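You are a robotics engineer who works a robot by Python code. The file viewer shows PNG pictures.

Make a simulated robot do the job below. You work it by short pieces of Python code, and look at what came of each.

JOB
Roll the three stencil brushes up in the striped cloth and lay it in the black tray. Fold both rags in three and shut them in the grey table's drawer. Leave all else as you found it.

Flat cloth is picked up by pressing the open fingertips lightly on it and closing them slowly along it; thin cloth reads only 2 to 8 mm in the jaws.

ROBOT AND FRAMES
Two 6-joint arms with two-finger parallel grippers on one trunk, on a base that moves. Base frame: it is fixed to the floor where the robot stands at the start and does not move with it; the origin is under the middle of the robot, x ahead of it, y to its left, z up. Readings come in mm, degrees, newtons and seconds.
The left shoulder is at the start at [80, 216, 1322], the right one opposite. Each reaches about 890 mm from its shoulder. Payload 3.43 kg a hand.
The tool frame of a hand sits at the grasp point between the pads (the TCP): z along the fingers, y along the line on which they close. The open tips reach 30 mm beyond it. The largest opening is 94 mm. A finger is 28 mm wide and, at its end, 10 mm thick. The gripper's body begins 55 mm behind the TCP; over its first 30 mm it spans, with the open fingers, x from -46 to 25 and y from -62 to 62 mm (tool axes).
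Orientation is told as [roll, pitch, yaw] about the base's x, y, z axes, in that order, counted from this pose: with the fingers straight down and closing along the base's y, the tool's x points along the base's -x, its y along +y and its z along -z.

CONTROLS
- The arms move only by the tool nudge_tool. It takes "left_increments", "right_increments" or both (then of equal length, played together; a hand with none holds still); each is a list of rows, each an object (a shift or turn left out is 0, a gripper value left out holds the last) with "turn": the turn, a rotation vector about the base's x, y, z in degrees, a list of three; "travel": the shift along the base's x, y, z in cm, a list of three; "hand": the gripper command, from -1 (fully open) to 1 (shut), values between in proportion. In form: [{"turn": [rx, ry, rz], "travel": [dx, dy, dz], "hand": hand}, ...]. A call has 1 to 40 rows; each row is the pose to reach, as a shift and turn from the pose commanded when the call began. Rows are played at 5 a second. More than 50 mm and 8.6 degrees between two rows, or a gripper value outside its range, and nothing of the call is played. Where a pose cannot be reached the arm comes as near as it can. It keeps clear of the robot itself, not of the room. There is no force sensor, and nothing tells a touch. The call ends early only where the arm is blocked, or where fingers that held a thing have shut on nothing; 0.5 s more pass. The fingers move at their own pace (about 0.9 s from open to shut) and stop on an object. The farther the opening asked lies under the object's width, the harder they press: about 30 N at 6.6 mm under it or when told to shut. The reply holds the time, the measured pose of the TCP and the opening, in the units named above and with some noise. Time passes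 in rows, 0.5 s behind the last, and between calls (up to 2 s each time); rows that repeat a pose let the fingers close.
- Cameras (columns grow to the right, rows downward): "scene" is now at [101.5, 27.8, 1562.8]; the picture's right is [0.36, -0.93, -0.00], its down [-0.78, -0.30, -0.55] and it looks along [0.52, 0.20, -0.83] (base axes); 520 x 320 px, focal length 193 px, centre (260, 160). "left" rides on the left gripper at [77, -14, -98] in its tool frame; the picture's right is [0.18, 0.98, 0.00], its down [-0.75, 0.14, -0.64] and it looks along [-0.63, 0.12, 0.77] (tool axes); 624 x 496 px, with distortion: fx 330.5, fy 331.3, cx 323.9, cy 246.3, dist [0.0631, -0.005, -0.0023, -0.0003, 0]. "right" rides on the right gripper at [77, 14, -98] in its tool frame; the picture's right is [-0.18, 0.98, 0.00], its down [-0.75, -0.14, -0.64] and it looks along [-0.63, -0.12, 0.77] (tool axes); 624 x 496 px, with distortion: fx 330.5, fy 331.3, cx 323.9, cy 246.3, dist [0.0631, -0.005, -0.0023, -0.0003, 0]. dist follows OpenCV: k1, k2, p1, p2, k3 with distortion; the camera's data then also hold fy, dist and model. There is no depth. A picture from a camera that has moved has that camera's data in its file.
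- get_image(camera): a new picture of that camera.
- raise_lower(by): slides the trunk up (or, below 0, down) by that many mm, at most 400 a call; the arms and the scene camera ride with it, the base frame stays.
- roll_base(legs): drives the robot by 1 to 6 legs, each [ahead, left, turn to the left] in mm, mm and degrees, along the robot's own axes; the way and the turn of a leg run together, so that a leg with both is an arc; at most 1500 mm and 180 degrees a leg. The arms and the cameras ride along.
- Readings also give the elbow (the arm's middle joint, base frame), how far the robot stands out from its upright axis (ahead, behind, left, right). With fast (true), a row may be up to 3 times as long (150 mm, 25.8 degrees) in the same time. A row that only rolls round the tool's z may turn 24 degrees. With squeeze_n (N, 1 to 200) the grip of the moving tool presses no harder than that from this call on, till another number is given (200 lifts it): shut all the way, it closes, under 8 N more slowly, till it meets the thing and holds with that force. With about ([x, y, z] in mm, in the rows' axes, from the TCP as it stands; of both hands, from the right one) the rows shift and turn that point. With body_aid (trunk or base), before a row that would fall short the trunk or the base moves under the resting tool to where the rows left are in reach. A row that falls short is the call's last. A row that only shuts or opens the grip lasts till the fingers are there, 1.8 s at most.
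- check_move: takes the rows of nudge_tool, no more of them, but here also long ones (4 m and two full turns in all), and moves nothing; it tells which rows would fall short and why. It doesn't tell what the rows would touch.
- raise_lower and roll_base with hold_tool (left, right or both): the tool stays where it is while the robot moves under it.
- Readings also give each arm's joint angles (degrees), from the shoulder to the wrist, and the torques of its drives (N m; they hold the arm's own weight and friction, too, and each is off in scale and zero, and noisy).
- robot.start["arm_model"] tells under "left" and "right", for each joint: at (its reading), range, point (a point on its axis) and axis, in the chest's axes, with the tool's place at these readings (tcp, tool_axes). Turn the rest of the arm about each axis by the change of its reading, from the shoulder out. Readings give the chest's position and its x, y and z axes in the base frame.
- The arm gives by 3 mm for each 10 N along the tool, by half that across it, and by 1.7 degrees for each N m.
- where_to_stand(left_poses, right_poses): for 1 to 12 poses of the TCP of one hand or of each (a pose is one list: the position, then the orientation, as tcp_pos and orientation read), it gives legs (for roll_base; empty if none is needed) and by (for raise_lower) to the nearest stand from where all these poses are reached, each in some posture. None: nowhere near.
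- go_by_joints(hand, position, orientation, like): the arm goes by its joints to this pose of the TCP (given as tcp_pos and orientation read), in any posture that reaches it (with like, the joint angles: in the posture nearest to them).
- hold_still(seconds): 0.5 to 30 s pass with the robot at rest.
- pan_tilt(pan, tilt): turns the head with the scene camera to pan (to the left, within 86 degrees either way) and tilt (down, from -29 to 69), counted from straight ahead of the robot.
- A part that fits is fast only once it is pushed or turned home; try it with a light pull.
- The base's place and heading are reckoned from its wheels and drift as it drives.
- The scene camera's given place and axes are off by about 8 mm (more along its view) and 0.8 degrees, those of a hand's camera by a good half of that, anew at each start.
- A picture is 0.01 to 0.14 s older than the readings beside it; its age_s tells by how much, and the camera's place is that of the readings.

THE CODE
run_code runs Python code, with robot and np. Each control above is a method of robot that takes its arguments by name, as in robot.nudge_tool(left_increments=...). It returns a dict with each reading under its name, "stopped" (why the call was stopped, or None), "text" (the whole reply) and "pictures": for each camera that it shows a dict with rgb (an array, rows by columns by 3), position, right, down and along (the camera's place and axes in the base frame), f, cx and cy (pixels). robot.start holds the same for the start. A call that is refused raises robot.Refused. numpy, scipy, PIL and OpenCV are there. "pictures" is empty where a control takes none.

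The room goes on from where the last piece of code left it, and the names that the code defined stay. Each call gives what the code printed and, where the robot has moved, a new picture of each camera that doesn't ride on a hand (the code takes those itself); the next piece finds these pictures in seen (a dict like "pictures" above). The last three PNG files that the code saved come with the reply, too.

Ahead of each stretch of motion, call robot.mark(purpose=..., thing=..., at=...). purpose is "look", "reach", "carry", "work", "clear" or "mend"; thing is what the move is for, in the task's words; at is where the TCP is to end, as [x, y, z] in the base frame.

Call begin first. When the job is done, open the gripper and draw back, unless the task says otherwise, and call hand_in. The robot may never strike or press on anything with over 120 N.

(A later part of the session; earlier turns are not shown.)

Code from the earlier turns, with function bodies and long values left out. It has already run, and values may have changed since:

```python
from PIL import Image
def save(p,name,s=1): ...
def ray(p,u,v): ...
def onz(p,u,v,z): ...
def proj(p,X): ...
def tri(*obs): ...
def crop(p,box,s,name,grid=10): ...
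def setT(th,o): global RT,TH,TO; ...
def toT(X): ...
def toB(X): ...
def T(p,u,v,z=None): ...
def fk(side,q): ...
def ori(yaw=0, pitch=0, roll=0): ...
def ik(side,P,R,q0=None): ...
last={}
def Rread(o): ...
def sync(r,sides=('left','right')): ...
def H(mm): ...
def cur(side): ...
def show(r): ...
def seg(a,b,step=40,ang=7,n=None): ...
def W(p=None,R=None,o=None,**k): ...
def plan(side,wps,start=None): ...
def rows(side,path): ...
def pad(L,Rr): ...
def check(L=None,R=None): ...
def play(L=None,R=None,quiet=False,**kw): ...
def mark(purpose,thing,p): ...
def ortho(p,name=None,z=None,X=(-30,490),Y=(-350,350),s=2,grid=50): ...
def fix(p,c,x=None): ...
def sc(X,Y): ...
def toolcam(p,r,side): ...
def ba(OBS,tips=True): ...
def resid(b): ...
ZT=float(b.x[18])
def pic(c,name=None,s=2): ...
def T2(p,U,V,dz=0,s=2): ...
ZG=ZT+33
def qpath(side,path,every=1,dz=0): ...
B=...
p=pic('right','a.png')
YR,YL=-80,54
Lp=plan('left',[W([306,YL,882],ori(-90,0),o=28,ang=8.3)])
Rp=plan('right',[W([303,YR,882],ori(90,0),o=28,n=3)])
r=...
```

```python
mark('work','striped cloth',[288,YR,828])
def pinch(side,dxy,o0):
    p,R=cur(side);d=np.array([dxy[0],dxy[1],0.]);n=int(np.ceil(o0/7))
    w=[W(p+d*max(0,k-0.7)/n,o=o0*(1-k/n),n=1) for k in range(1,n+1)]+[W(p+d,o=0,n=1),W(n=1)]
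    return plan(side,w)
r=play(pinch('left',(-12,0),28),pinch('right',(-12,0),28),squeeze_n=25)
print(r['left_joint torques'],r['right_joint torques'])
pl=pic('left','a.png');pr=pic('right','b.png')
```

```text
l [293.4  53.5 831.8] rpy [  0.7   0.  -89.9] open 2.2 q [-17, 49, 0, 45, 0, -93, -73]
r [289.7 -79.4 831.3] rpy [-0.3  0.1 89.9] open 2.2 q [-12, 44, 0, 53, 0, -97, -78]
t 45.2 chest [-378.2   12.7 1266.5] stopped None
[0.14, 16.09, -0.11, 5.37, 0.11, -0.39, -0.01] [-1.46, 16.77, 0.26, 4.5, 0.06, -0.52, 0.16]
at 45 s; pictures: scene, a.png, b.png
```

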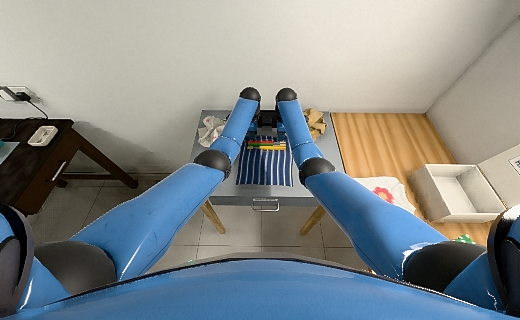

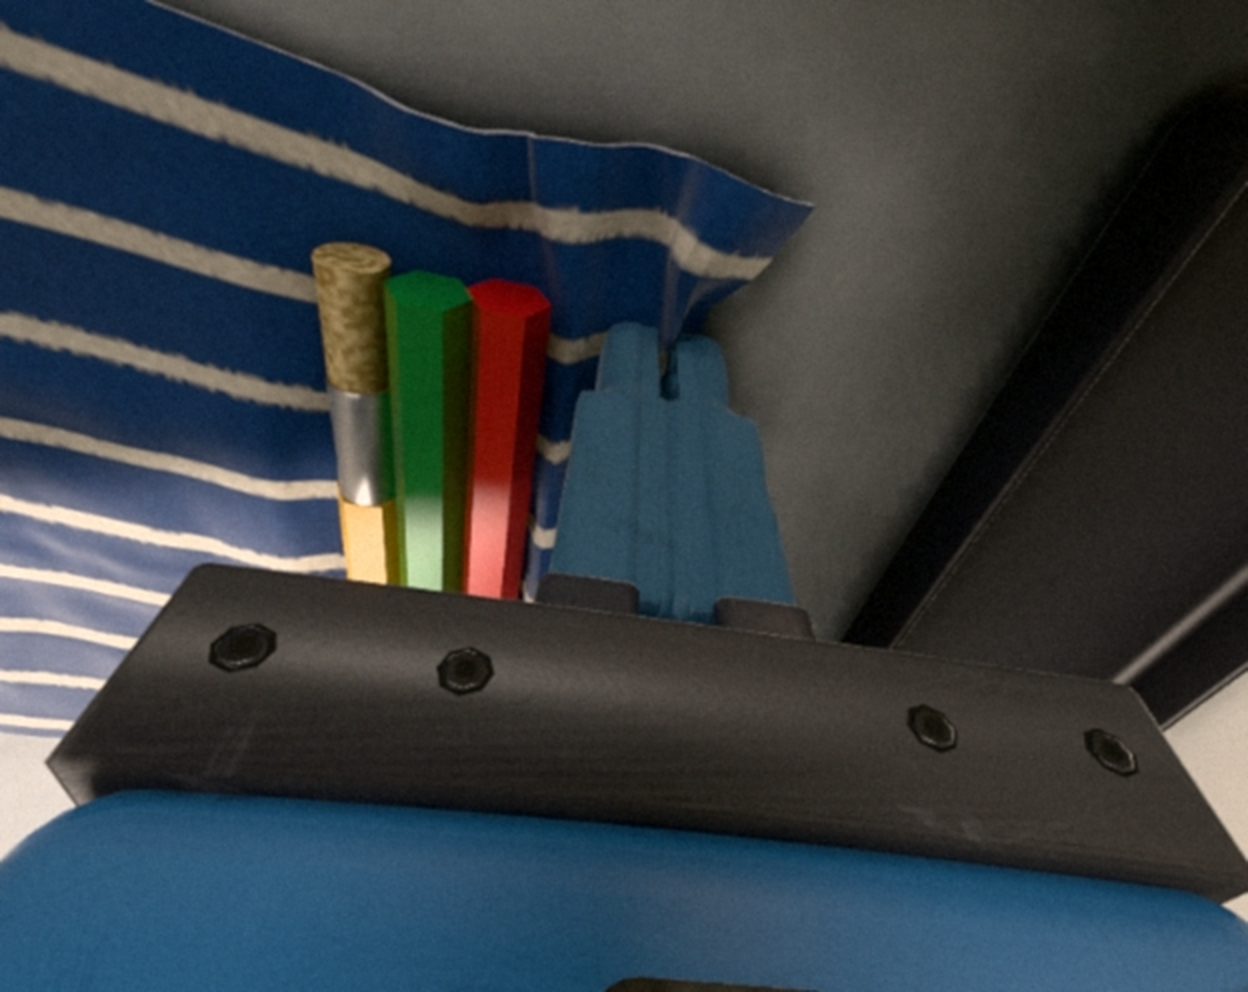

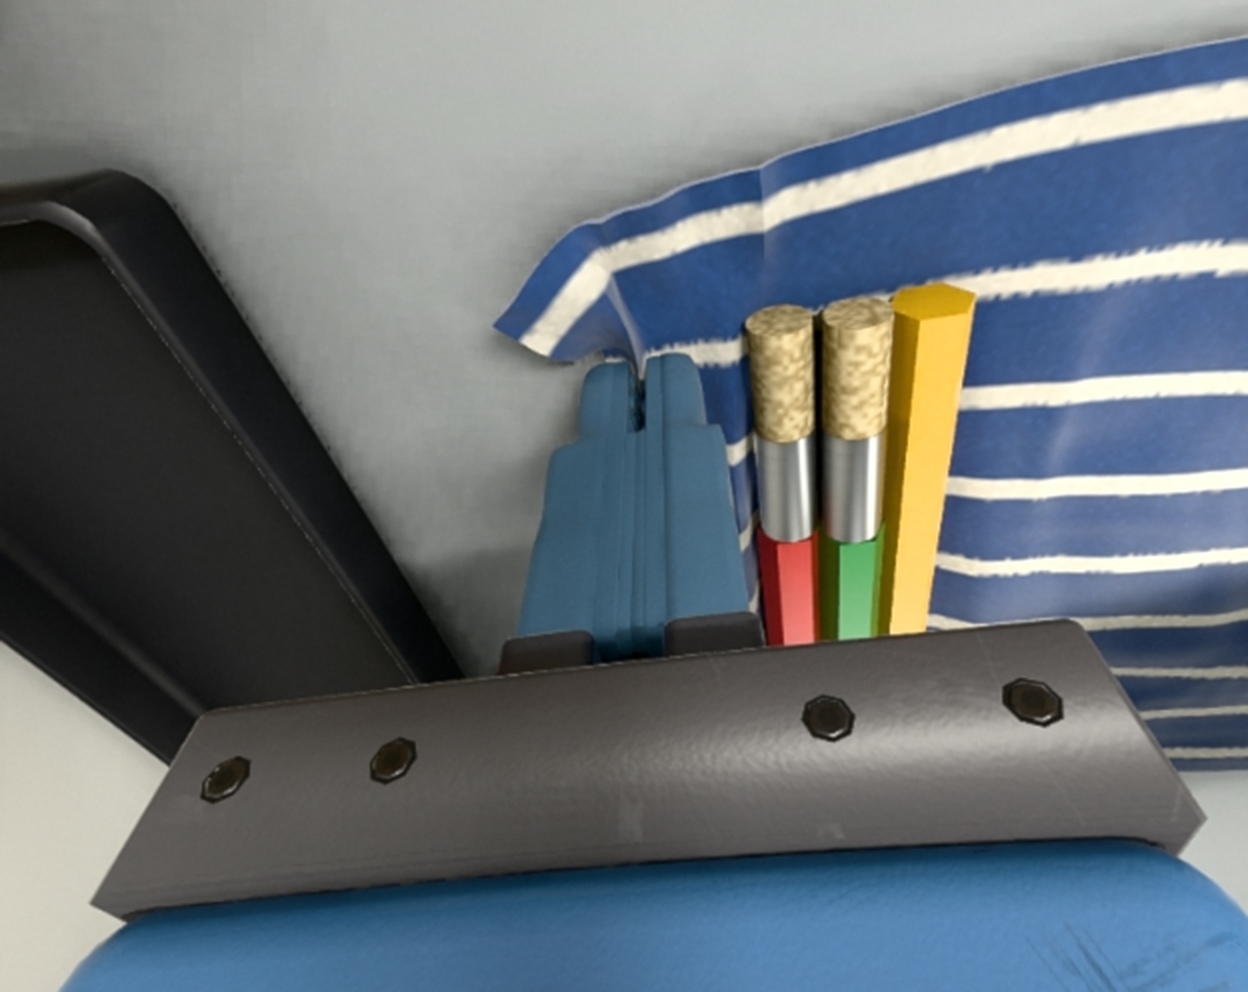

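```python
ZT=800.
def two(pl,pr,name,dz=8,X=(180,380),Y=(-170,150)):
    a=ortho(pl,None,z=ZT+dz,X=X,Y=Y,s=3,grid=20);b_=ortho(pr,None,z=ZT+dz,X=X,Y=Y,s=3,grid=20)
    Image.fromarray(np.vstack([np.array(a),np.array(b_)])).save(name)
two(pl,pr,'c.png')
sp=pic('scene');ortho(sp,'b.png',X=(0,400),Y=(-200,200),s=3)
for n,a,b_ in [('red',(510,300),None),('grn',(428,290),None),('yel',(351,258),None)]:
    print(n,T2(pl,*a,8),T2(pl,*a,20))
for n,a in [('red',(779,318)),('grn',(857,311)),('yel',(932,300))]:
    print(n,T2(pr,*a,8),T2(pr,*a,20))
```

```text
red [262.2  70.5 808. ] [263.6  76.2 820. ]
grn [247.3  69.4 808. ] [250.3  75.2 820. ]
yel [234.2  72.6 808. ] [238.5  78.  820. ]
red [ 260.1 -101.8  808. ] [ 261.5 -107.8  820. ]
grn [ 245.7 -100.4  808. ] [ 248.5 -106.6  820. ]
yel [232.2 -99.9 808. ] [ 236.4 -106.2  820. ]
at 45 s; pictures: c.png, b.png
```

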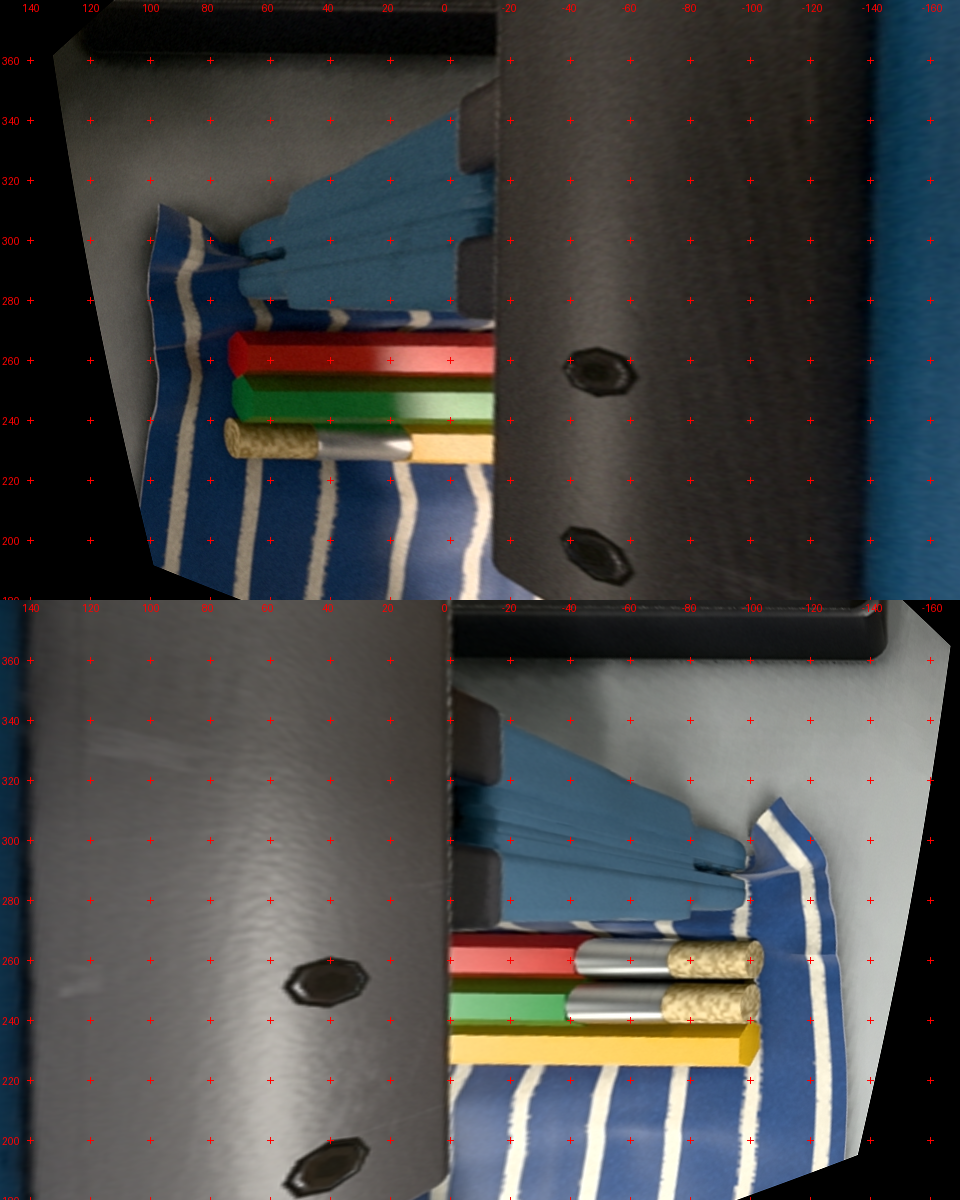

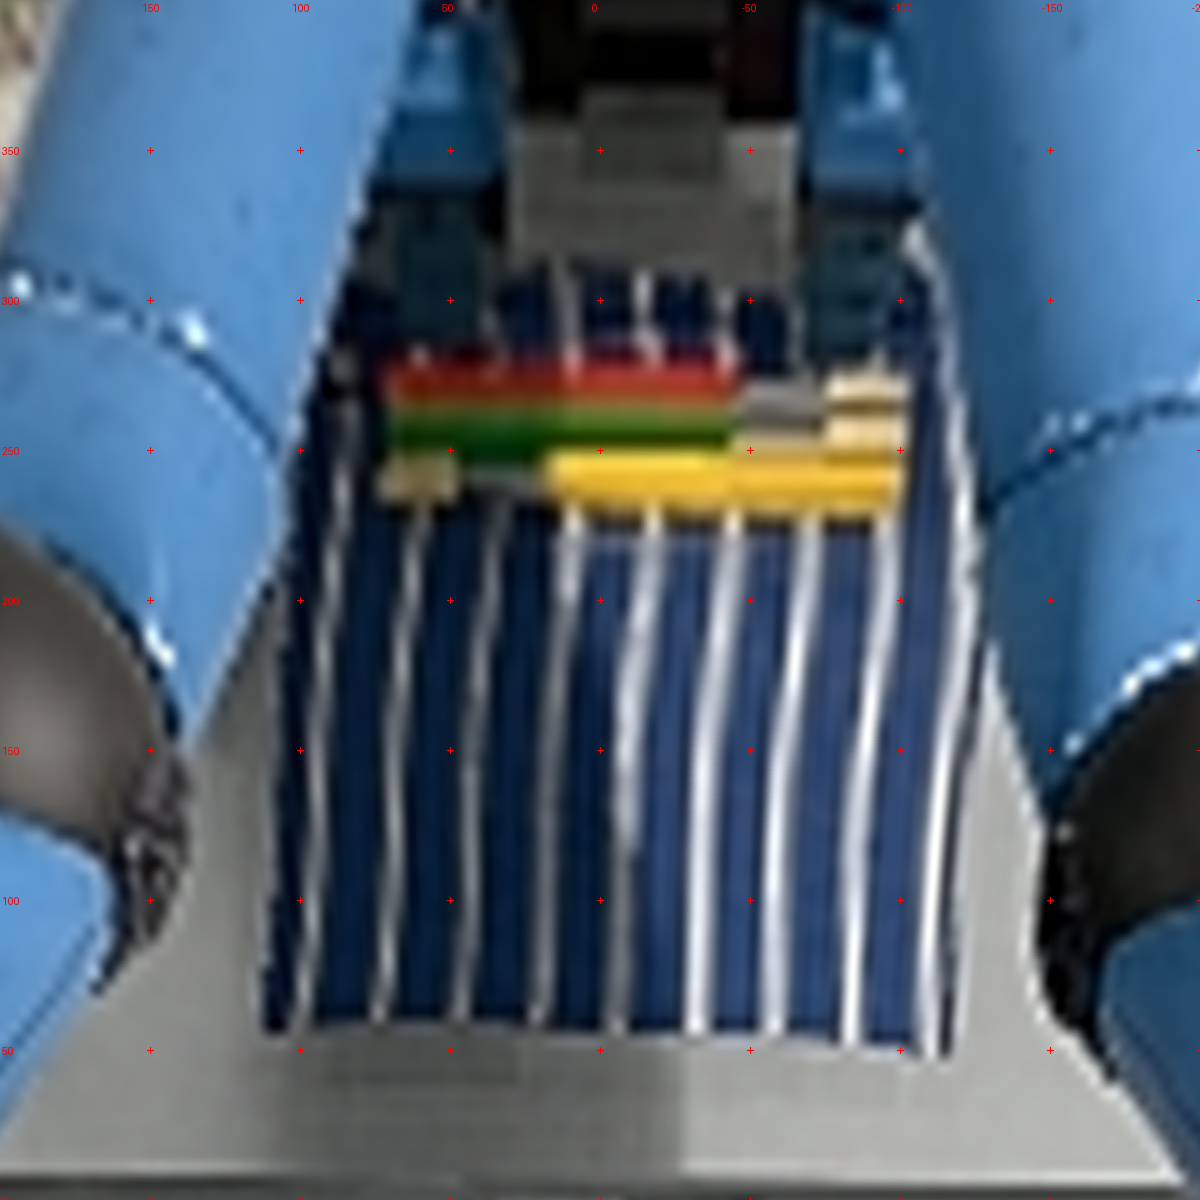

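```python
YAW=dict(left=-90,right=90)
def tip(side,X,Y,h,tilt,back=0,**k):
    R=ori(YAW[side],tilt);return W(np.array([X,Y,ZT+h])-R[:,2]*(30-back),R,**k)
pts=[(290,8,-3),(287,19,-9),(279,30,-16),(268,36,-23),(257,36,-30),(247,33,-37),(240,29,-43)]
Lp=plan('left',[tip('left',X+1,YL,h,t,n=1) for X,h,t in pts]);Rp=plan('right',[tip('right',X-1,YR,h,t,n=1) for X,h,t in pts])
r=check(Lp,Rp)
if 'every row' in r['text']:
    mark('work','striped cloth',Rp[-1][0])
    play(Lp,Rp)
    pl=pic('left','a.png');pr=pic('right','b.png');sp=pic('scene');ortho(sp,'c.png',X=(0,400),Y=(-200,200),s=3)
```

```text
every row is in reach
l [221.4  53.9 850.4] rpy [ 42.9   0.  -89.9] open 2.2 q [-25, 12, 0, 100, -18, -72, -66]
r [218.5 -79.6 850.2] rpy [-42.9   0.1  89.9] open 2.2 q [-18, 8, 0, 105, -13, -72, -72]
t 47.9 chest [-376.6   12.7 1266.5] stopped None
at 50 s; pictures: scene, a.png, b.png, c.png
```

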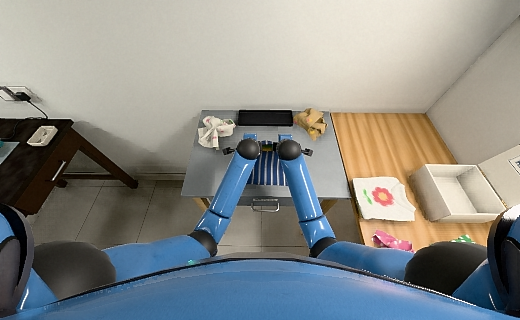

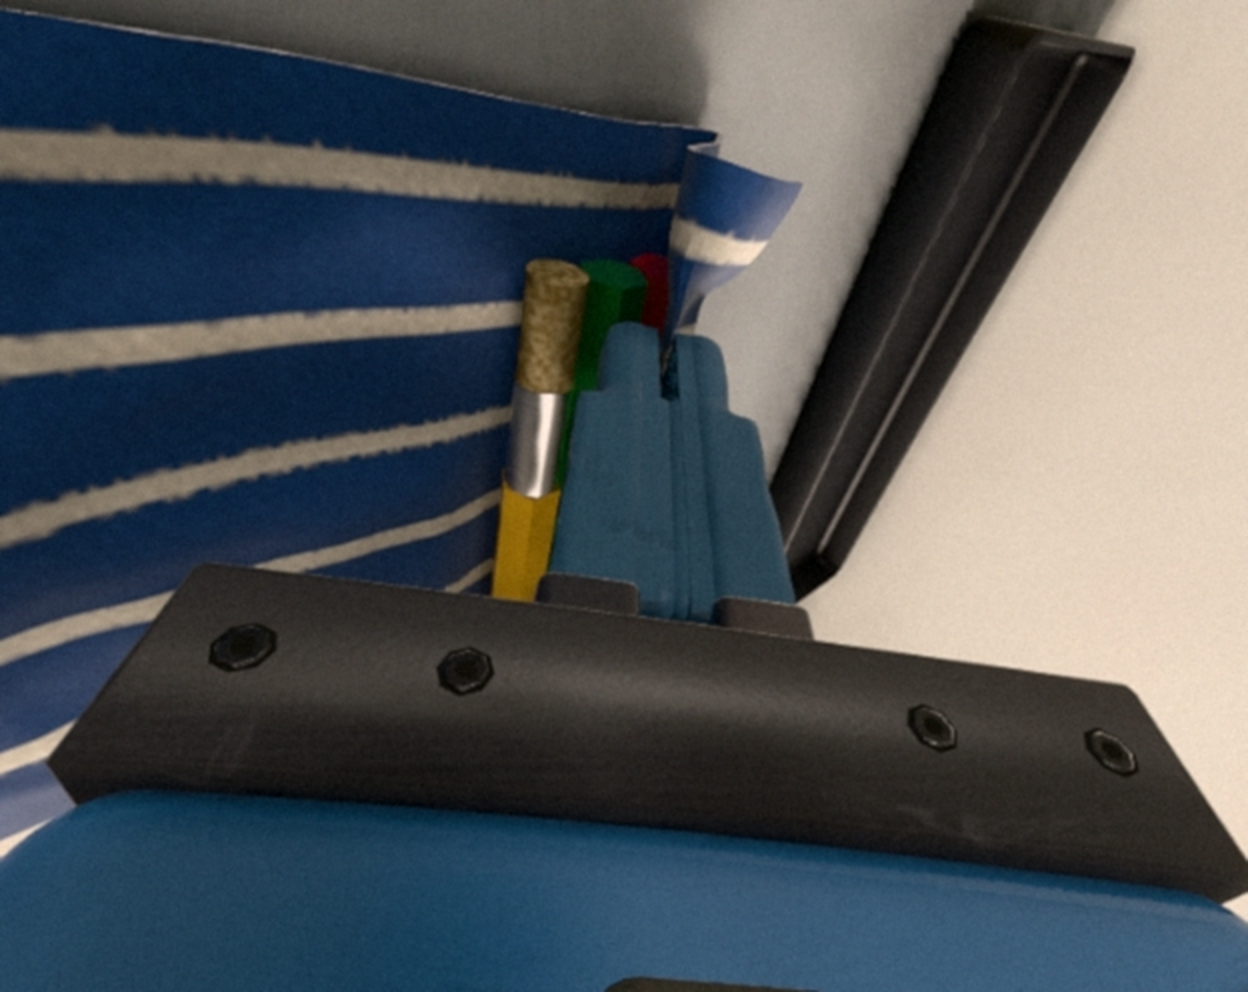

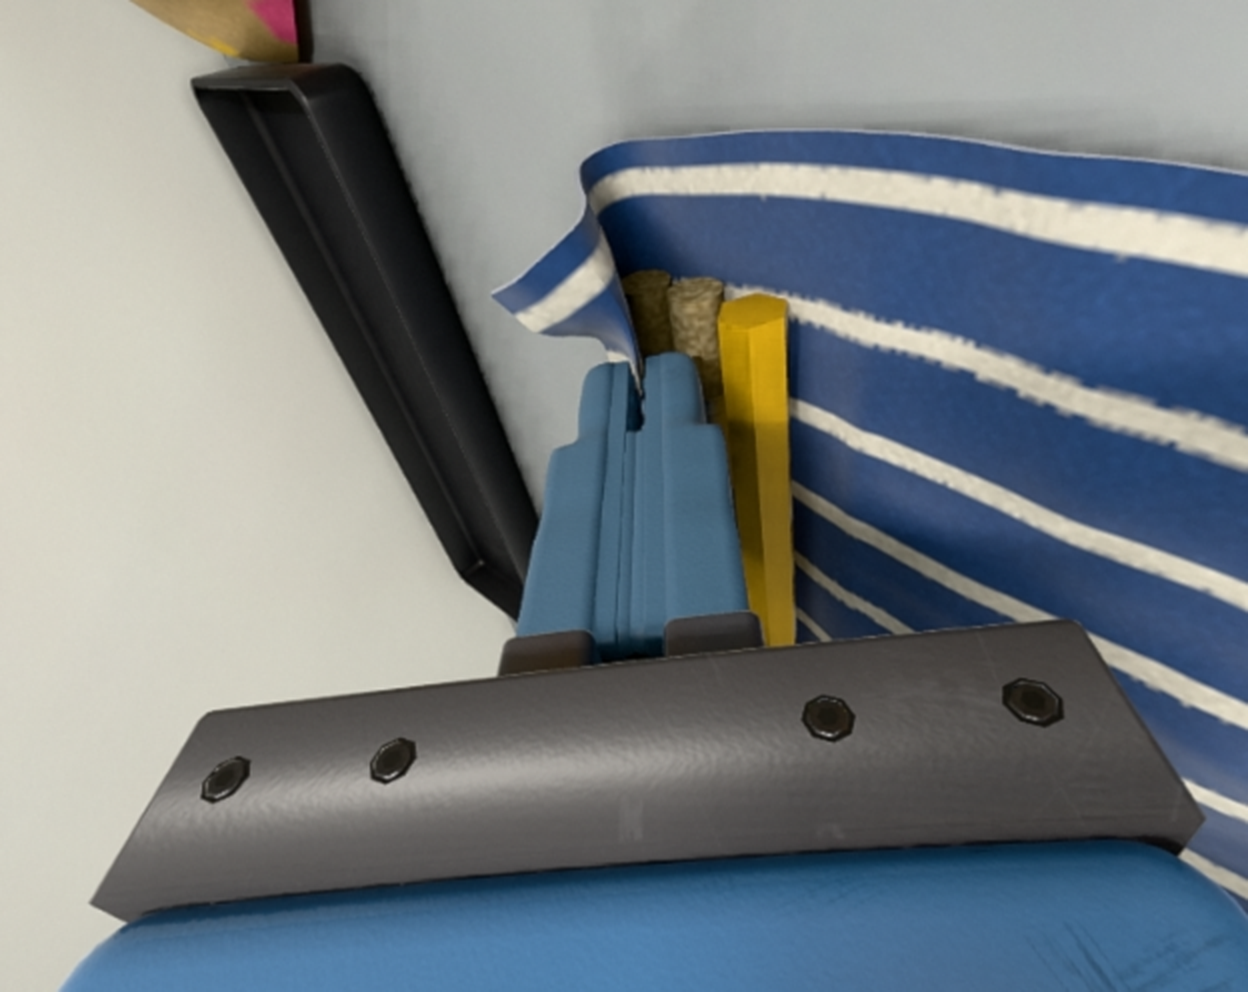

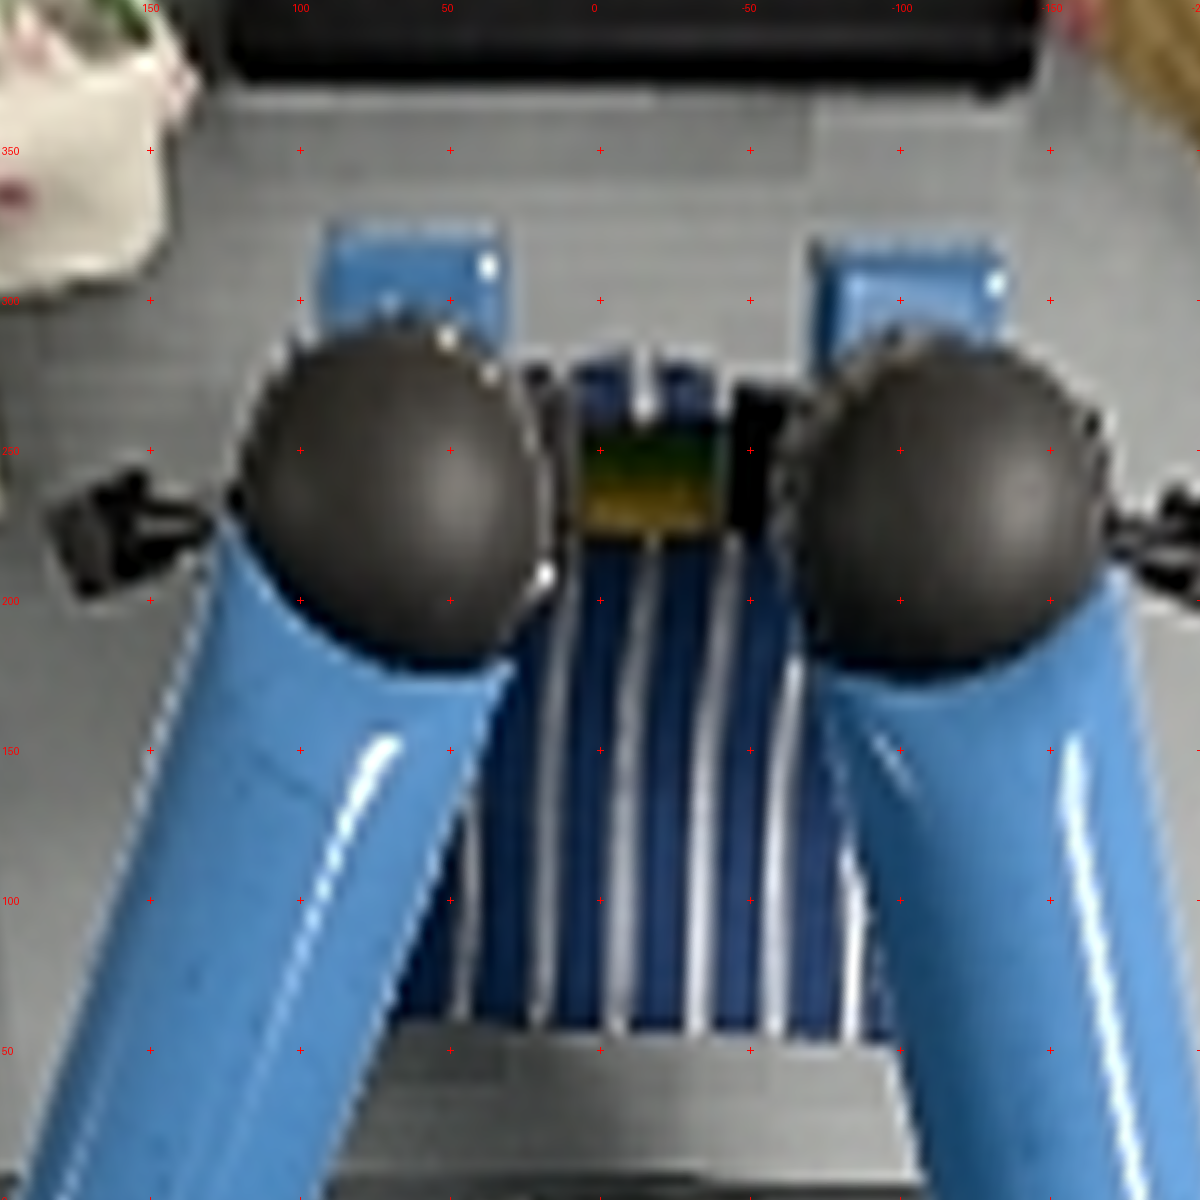

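```python
pts=[(232,28,-45),(223,27,-47),(214,26,-49),(205,24,-50)]
Lp=plan('left',[tip('left',X+1,YL,h,t,n=1) for X,h,t in pts]);Rp=plan('right',[tip('right',X-1,YR,h,t,n=1) for X,h,t in pts])
mark('work','striped cloth',Rp[-1][0])
play(Lp,Rp)
def look(X=(0,400),Y=(-200,200),s=3):
    global pl,pr,sp
    pl=pic('left','a.png');pr=pic('right','b.png');sp=pic('scene');ortho(sp,'c.png',X=X,Y=Y,s=s)
look()
```

```text
l [183.6  53.6 842.2] rpy [ 50.    0.  -89.9] open 2.2 q [-29, 3, 0, 106, -24, -65, -60]
r [180.7 -79.5 842.4] rpy [-49.8   0.   89.9] open 2.2 q [-21, -1, 0, 110, -18, -63, -68]
t 52.2 chest [-376.4   12.7 1266.5] stopped None
at 55 s; pictures: scene, a.png, b.png, c.png
```

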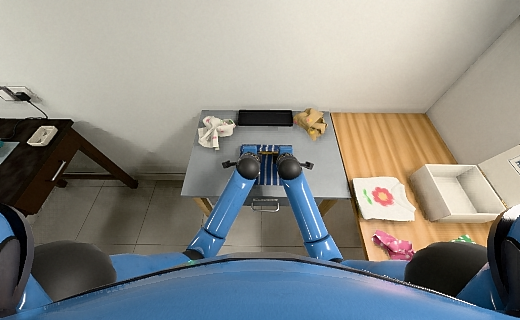

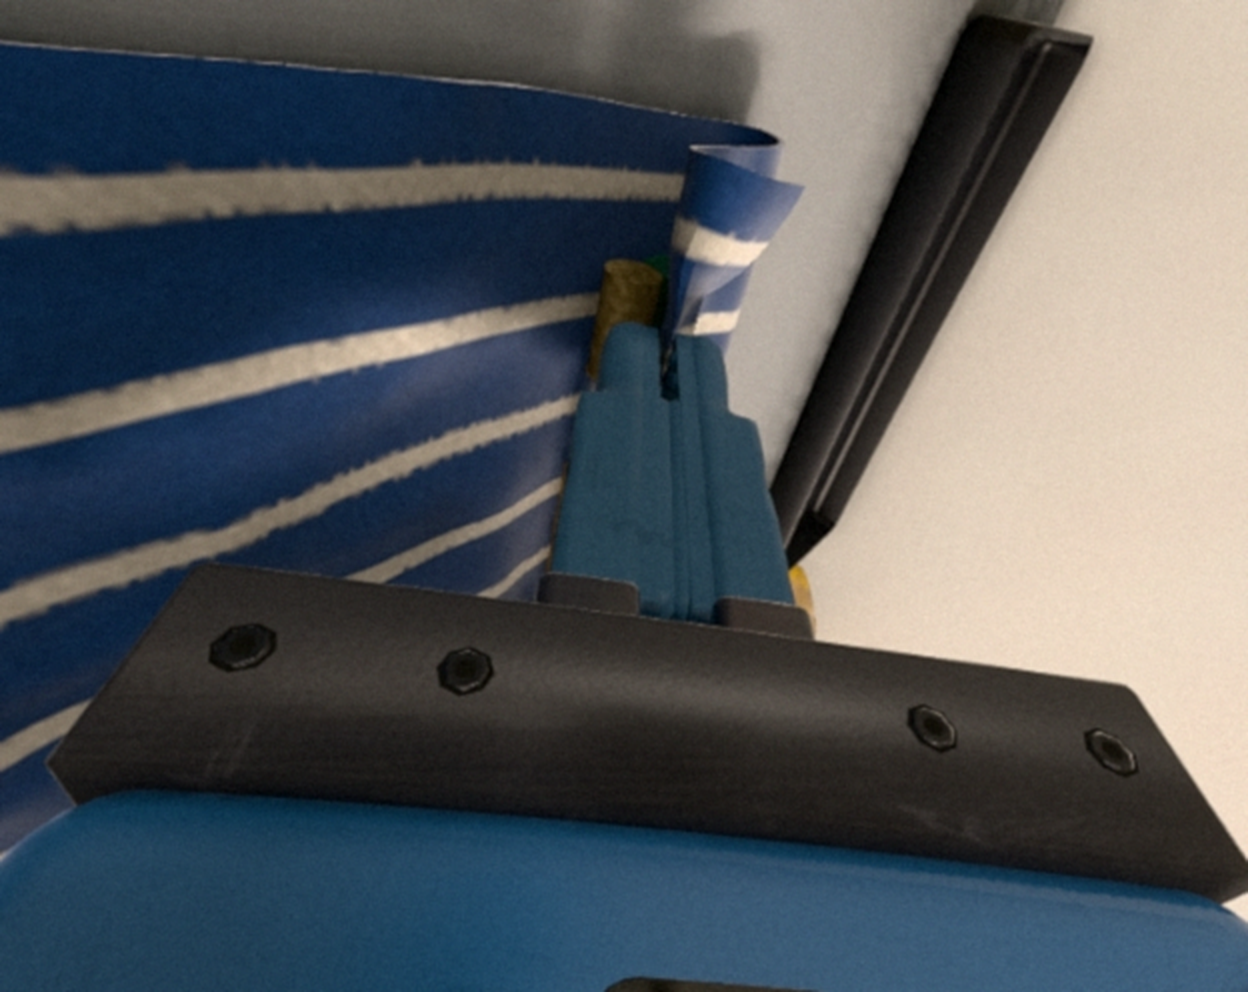

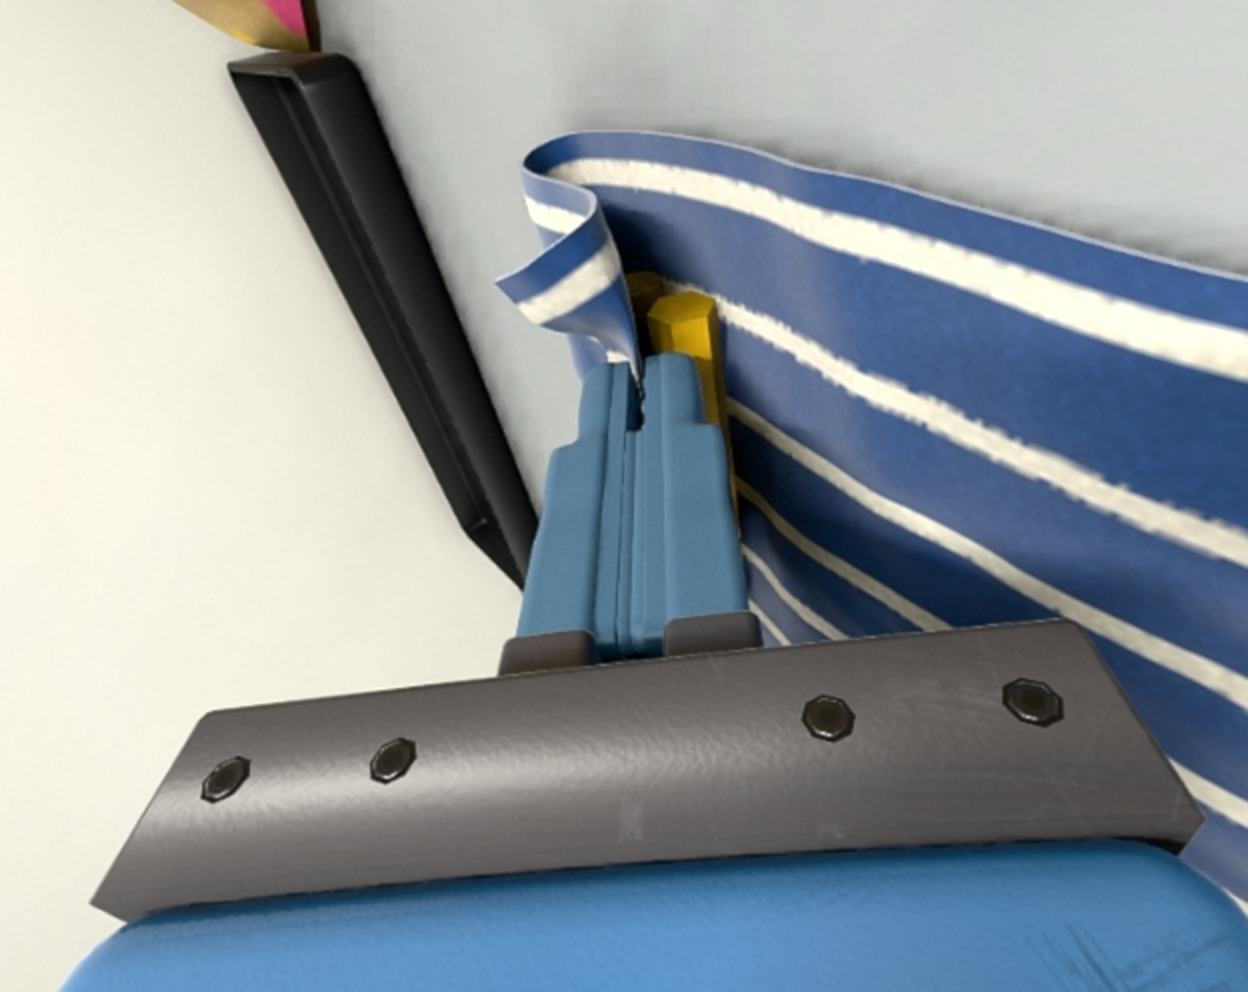

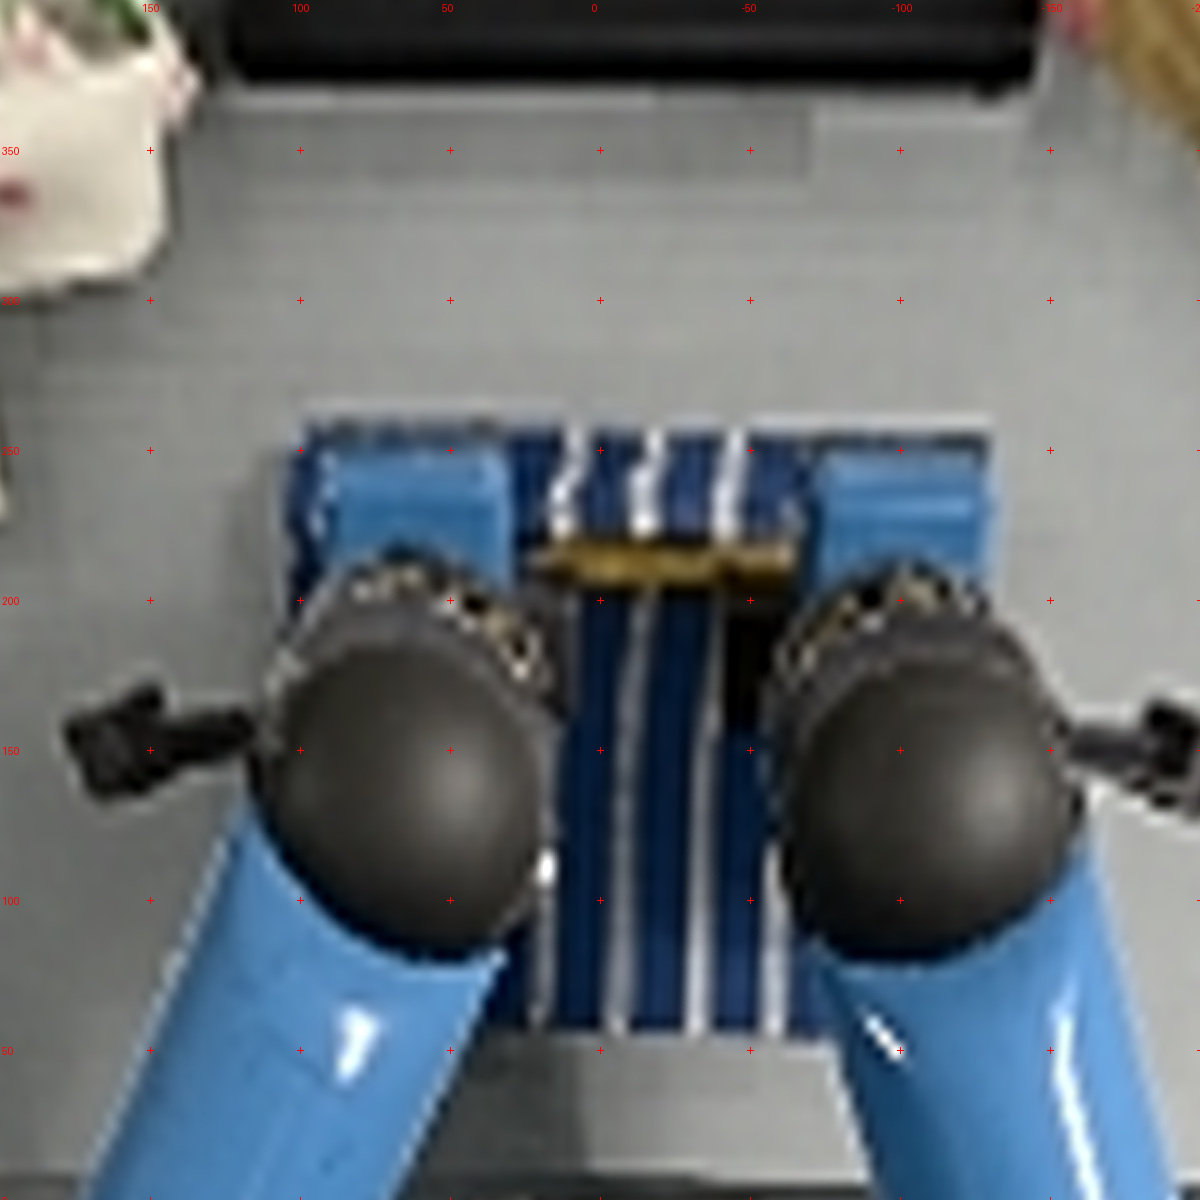

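```python
pts=[(197,22,-51),(190,17,-52)]
Lp=plan('left',[tip('left',X+1,YL,h,t,n=1) for X,h,t in pts]);Rp=plan('right',[tip('right',X-1,YR,h,t,n=1) for X,h,t in pts])
mark('work','striped cloth',Rp[-1][0])
play(Lp,Rp,quiet=True)
Rp=plan('right',[W(o=16,n=1),tip('right',176,YR,27,-52,o=22,n=1),tip('right',165,YR,38,-46,o=30,n=1)])
mark('clear','striped cloth',Rp[-1][0])
play(None,Rp)
look()
```

```text
l [167.9  53.7 834.8] rpy [ 51.8   0.1 -89.9] open 2.2 q [-30, 0, 0, 107, -27, -62, -57]
r [143.6 -79.1 858.7] rpy [-45.7  -0.1  89.9] open 30.2 q [-22, -4, 0, 118, -17, -72, -68]
t 57.7 chest [-376.5   12.9 1266.5] stopped None
at 58 s; pictures: scene, a.png, b.png, c.png
```

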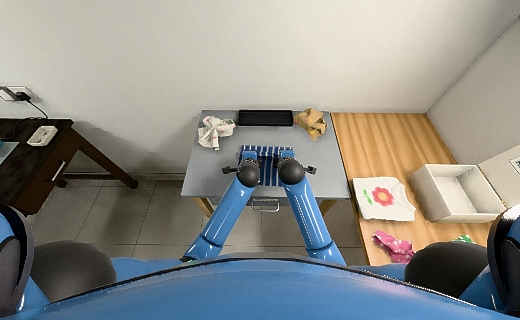

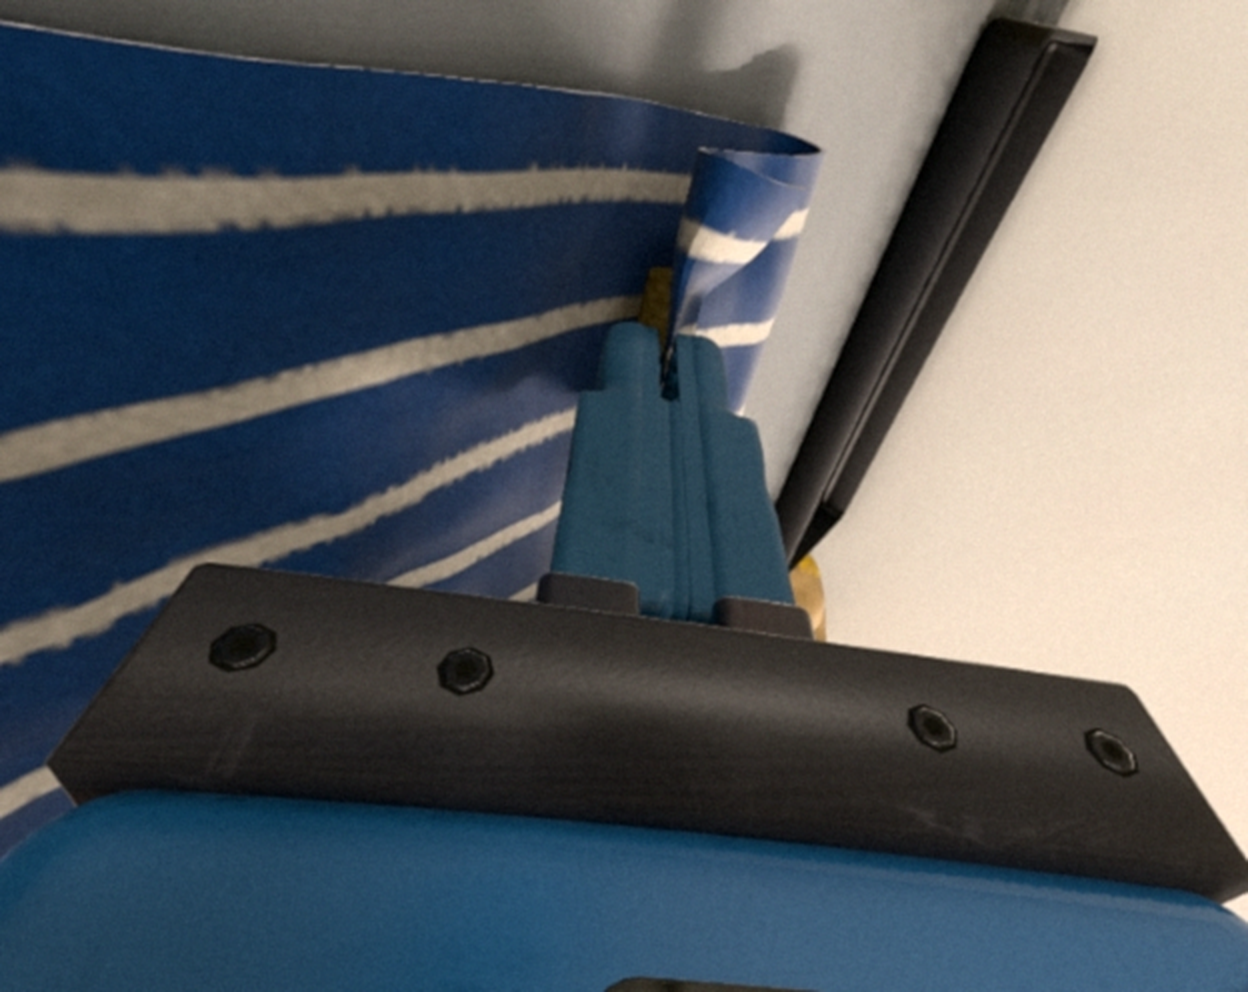

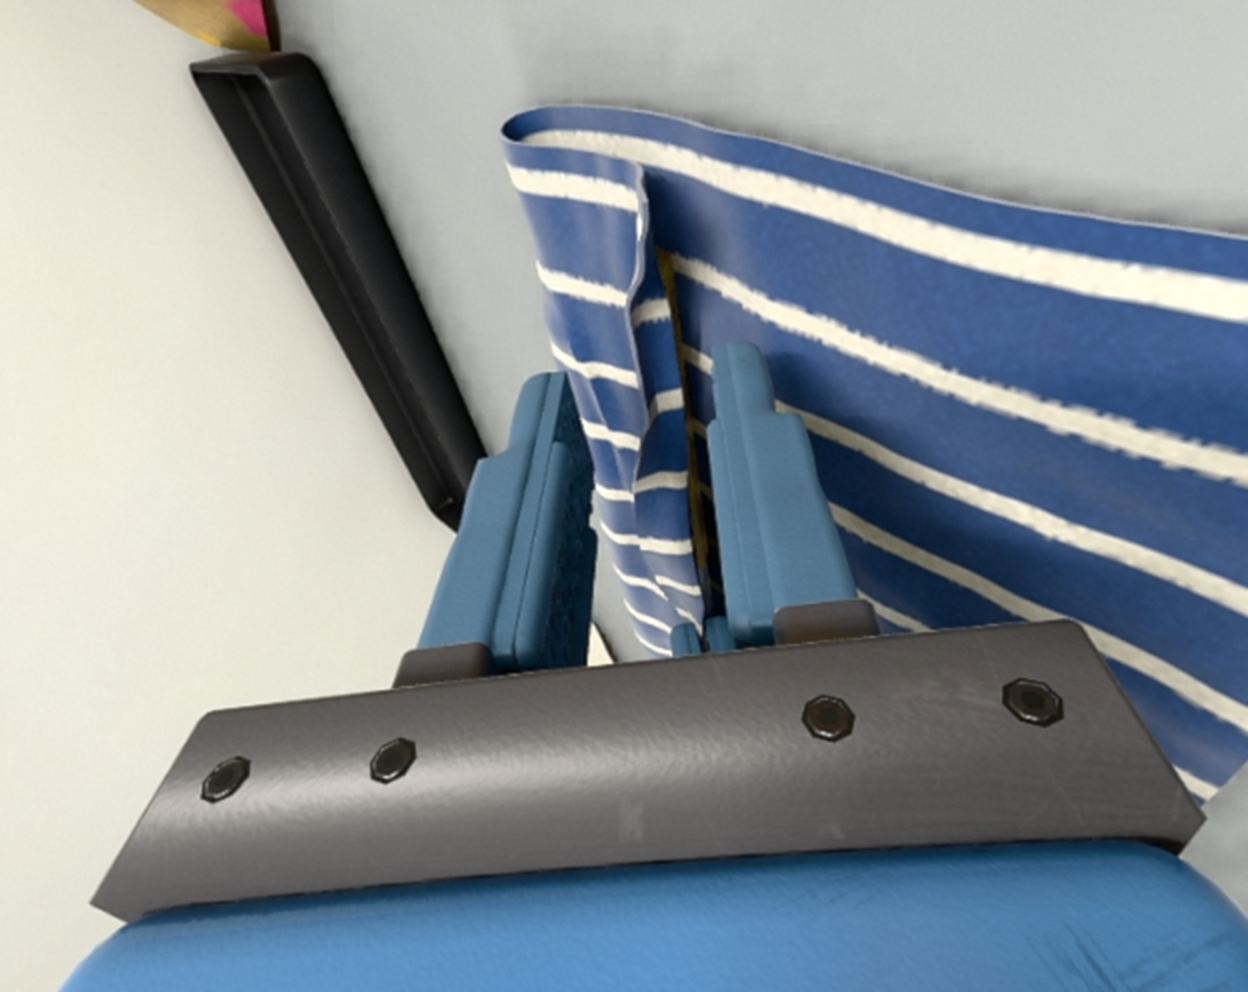

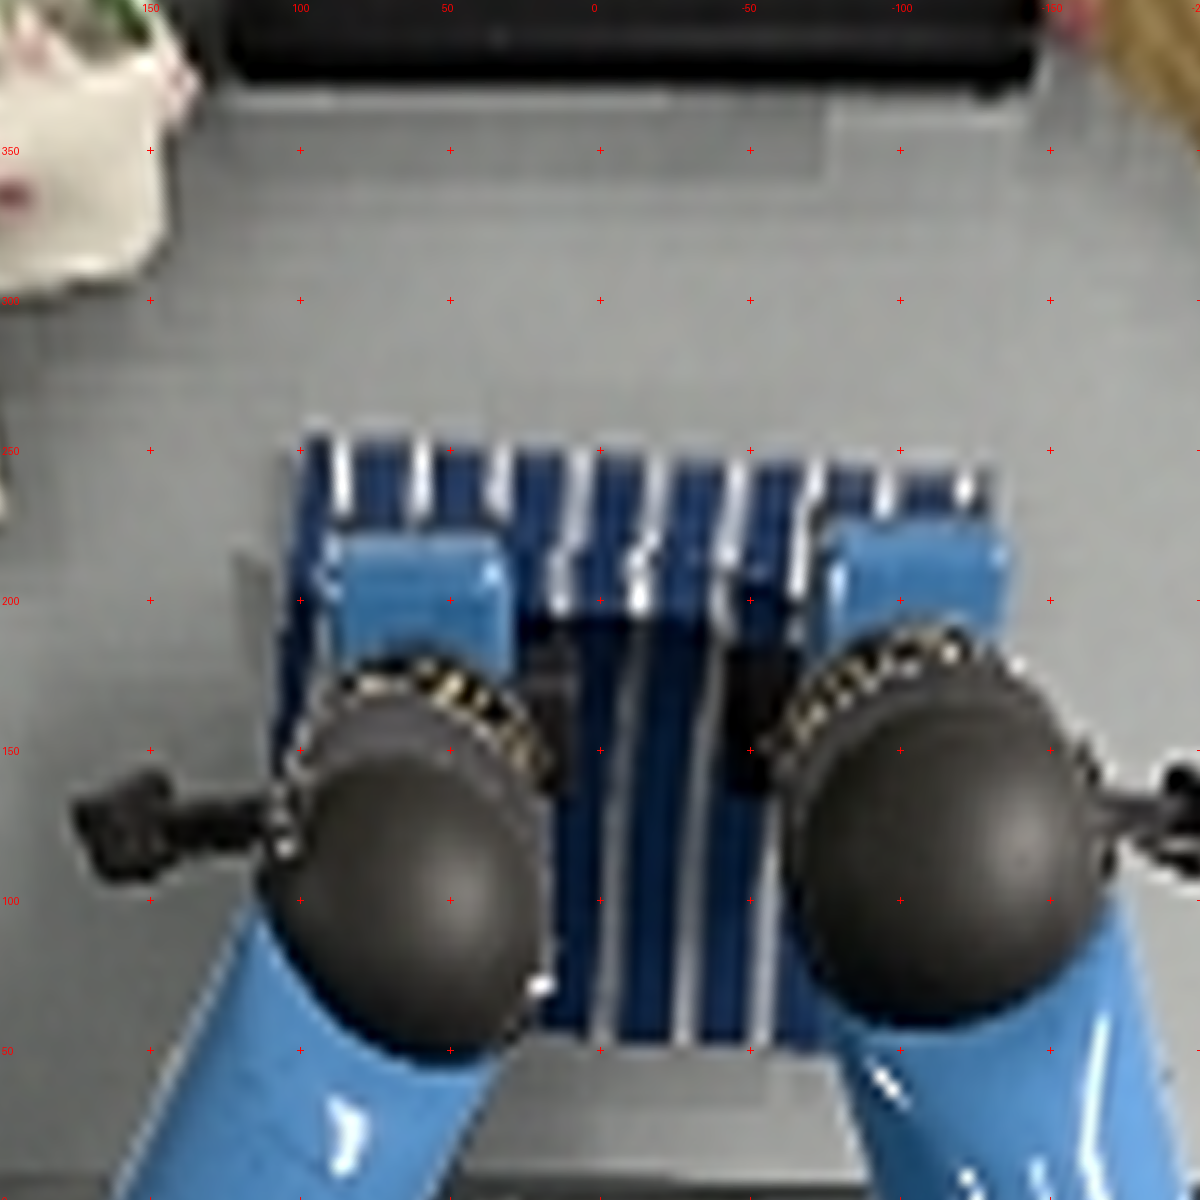

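```python
YR,YL=-76,48
Lp=plan('left',[W(o=16,n=1),tip('left',177,54,27,-52,o=22,n=1),tip('left',168,53,40,-46,o=30,n=1),tip('left',190,YL,58,-25,o=45,ang=8),tip('left',218,YL,55,0,o=60,ang=8.4)])
Rp=plan('right',[W(n=3),tip('right',187,YR,58,-25,o=45,ang=8),tip('right',212,YR,55,0,o=60,ang=8.4)])
r=check(Lp,Rp)
if 'every row' in r['text']:
    mark('reach','striped cloth',Rp[-1][0]);play(Lp,Rp);look()
```

```text
right hand would fall short: row 9 (row 9: joint 5 at its end (1 is at the shoulder); short by 5.0 mm and 4.0 degrees; the last pose is in reach with the trunk moved by 50.0 mm; with body_aid the robot looks for a place from which the rows are in reach)
at 58 s; pictures: scene
```

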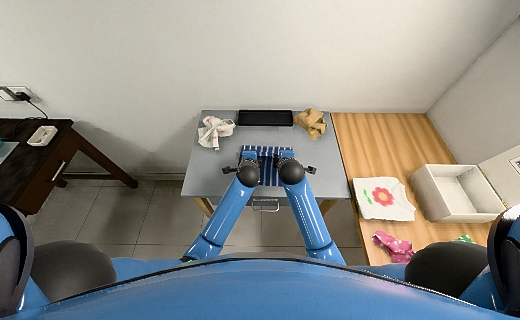

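```python
ch=toT(last['chest position'])
def feas(side,X,Y,h,t,dz,dx=0):
    w=tip(side,X,Y,h,t);q,e=ik(side,w['p']-ch-[dx,0,dz],w['R'],[-20,20,0,80,0,-90,-70]);return e<0.5
for dz in (60,100,140,180):
    for X in (215,170,120):
        print(dz,X,[[max([t for t in (-10,0,10,15,20,25,30,35,40) if feas(s_,X,Y,h,t,dz)]+[-99]) for h in (12,45)] for s_,Y in (('left',YL),('right',YR))],[feas(s_,X-30,Y,25,-65,dz) for s_,Y in (('left',YL),('right',YR))])
```

```text
60 215 [[15, 20], [20, 25]] [np.True_, np.True_]
60 170 [[25, 30], [30, 35]] [np.True_, np.True_]
60 120 [[40, 0], [10, 0]] [np.True_, np.True_]
100 215 [[15, 15], [15, 20]] [np.True_, np.True_]
100 170 [[20, 25], [25, 30]] [np.True_, np.True_]
100 120 [[35, 35], [35, 10]] [np.True_, np.True_]
140 215 [[0, 10], [10, 15]] [np.True_, np.True_]
140 170 [[15, 20], [20, 25]] [np.True_, np.True_]
140 120 [[25, 30], [30, 35]] [np.True_, np.True_]
180 215 [[0, 0], [0, 10]] [np.True_, np.True_]
180 170 [[10, 15], [15, 20]] [np.True_, np.True_]
180 120 [[20, 25], [25, 30]] [np.True_, np.True_]
at 58 s; pictures: none, as the robot has not moved
```

```python
Lp=plan('left',[W(o=16,n=1),tip('left',177,54,27,-52,o=22,n=1),tip('left',168,53,40,-46,o=30,n=1)])
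mark('clear','striped cloth',Lp[-1][0]);play(Lp,None,quiet=True)
mark('reach','striped cloth',[212,YR,880])
r=robot.raise_lower(by=80,hold_tool='both');sync(r)
Lp=plan('left',[tip('left',190,YL,56,-24,o=45,ang=8),tip('left',216,YL,52,0,o=60,ang=8.4)])
Rp=plan('right',[tip('right',187,YR,56,-24,o=45,ang=8),tip('right',212,YR,52,0,o=60,ang=8.4)])
r=check(Lp,Rp)
if 'every row' in r['text']:
    play(Lp,Rp);look()
```

```text
every row is in reach
l [216.5  48.3 881.9] rpy [ -0.2  -0.1 -89.9] open 60.2 q [-20, 33, 0, 69, 0, -101, -71]
r [213.3 -76.1 882.1] rpy [-0.2  0.2 90. ] open 60.2 q [-14, 29, 0, 75, 0, -104, -76]
t 63.3 chest [-376.4   12.7 1346.5] stopped None
at 63 s; pictures: scene, a.png, b.png, c.png
```

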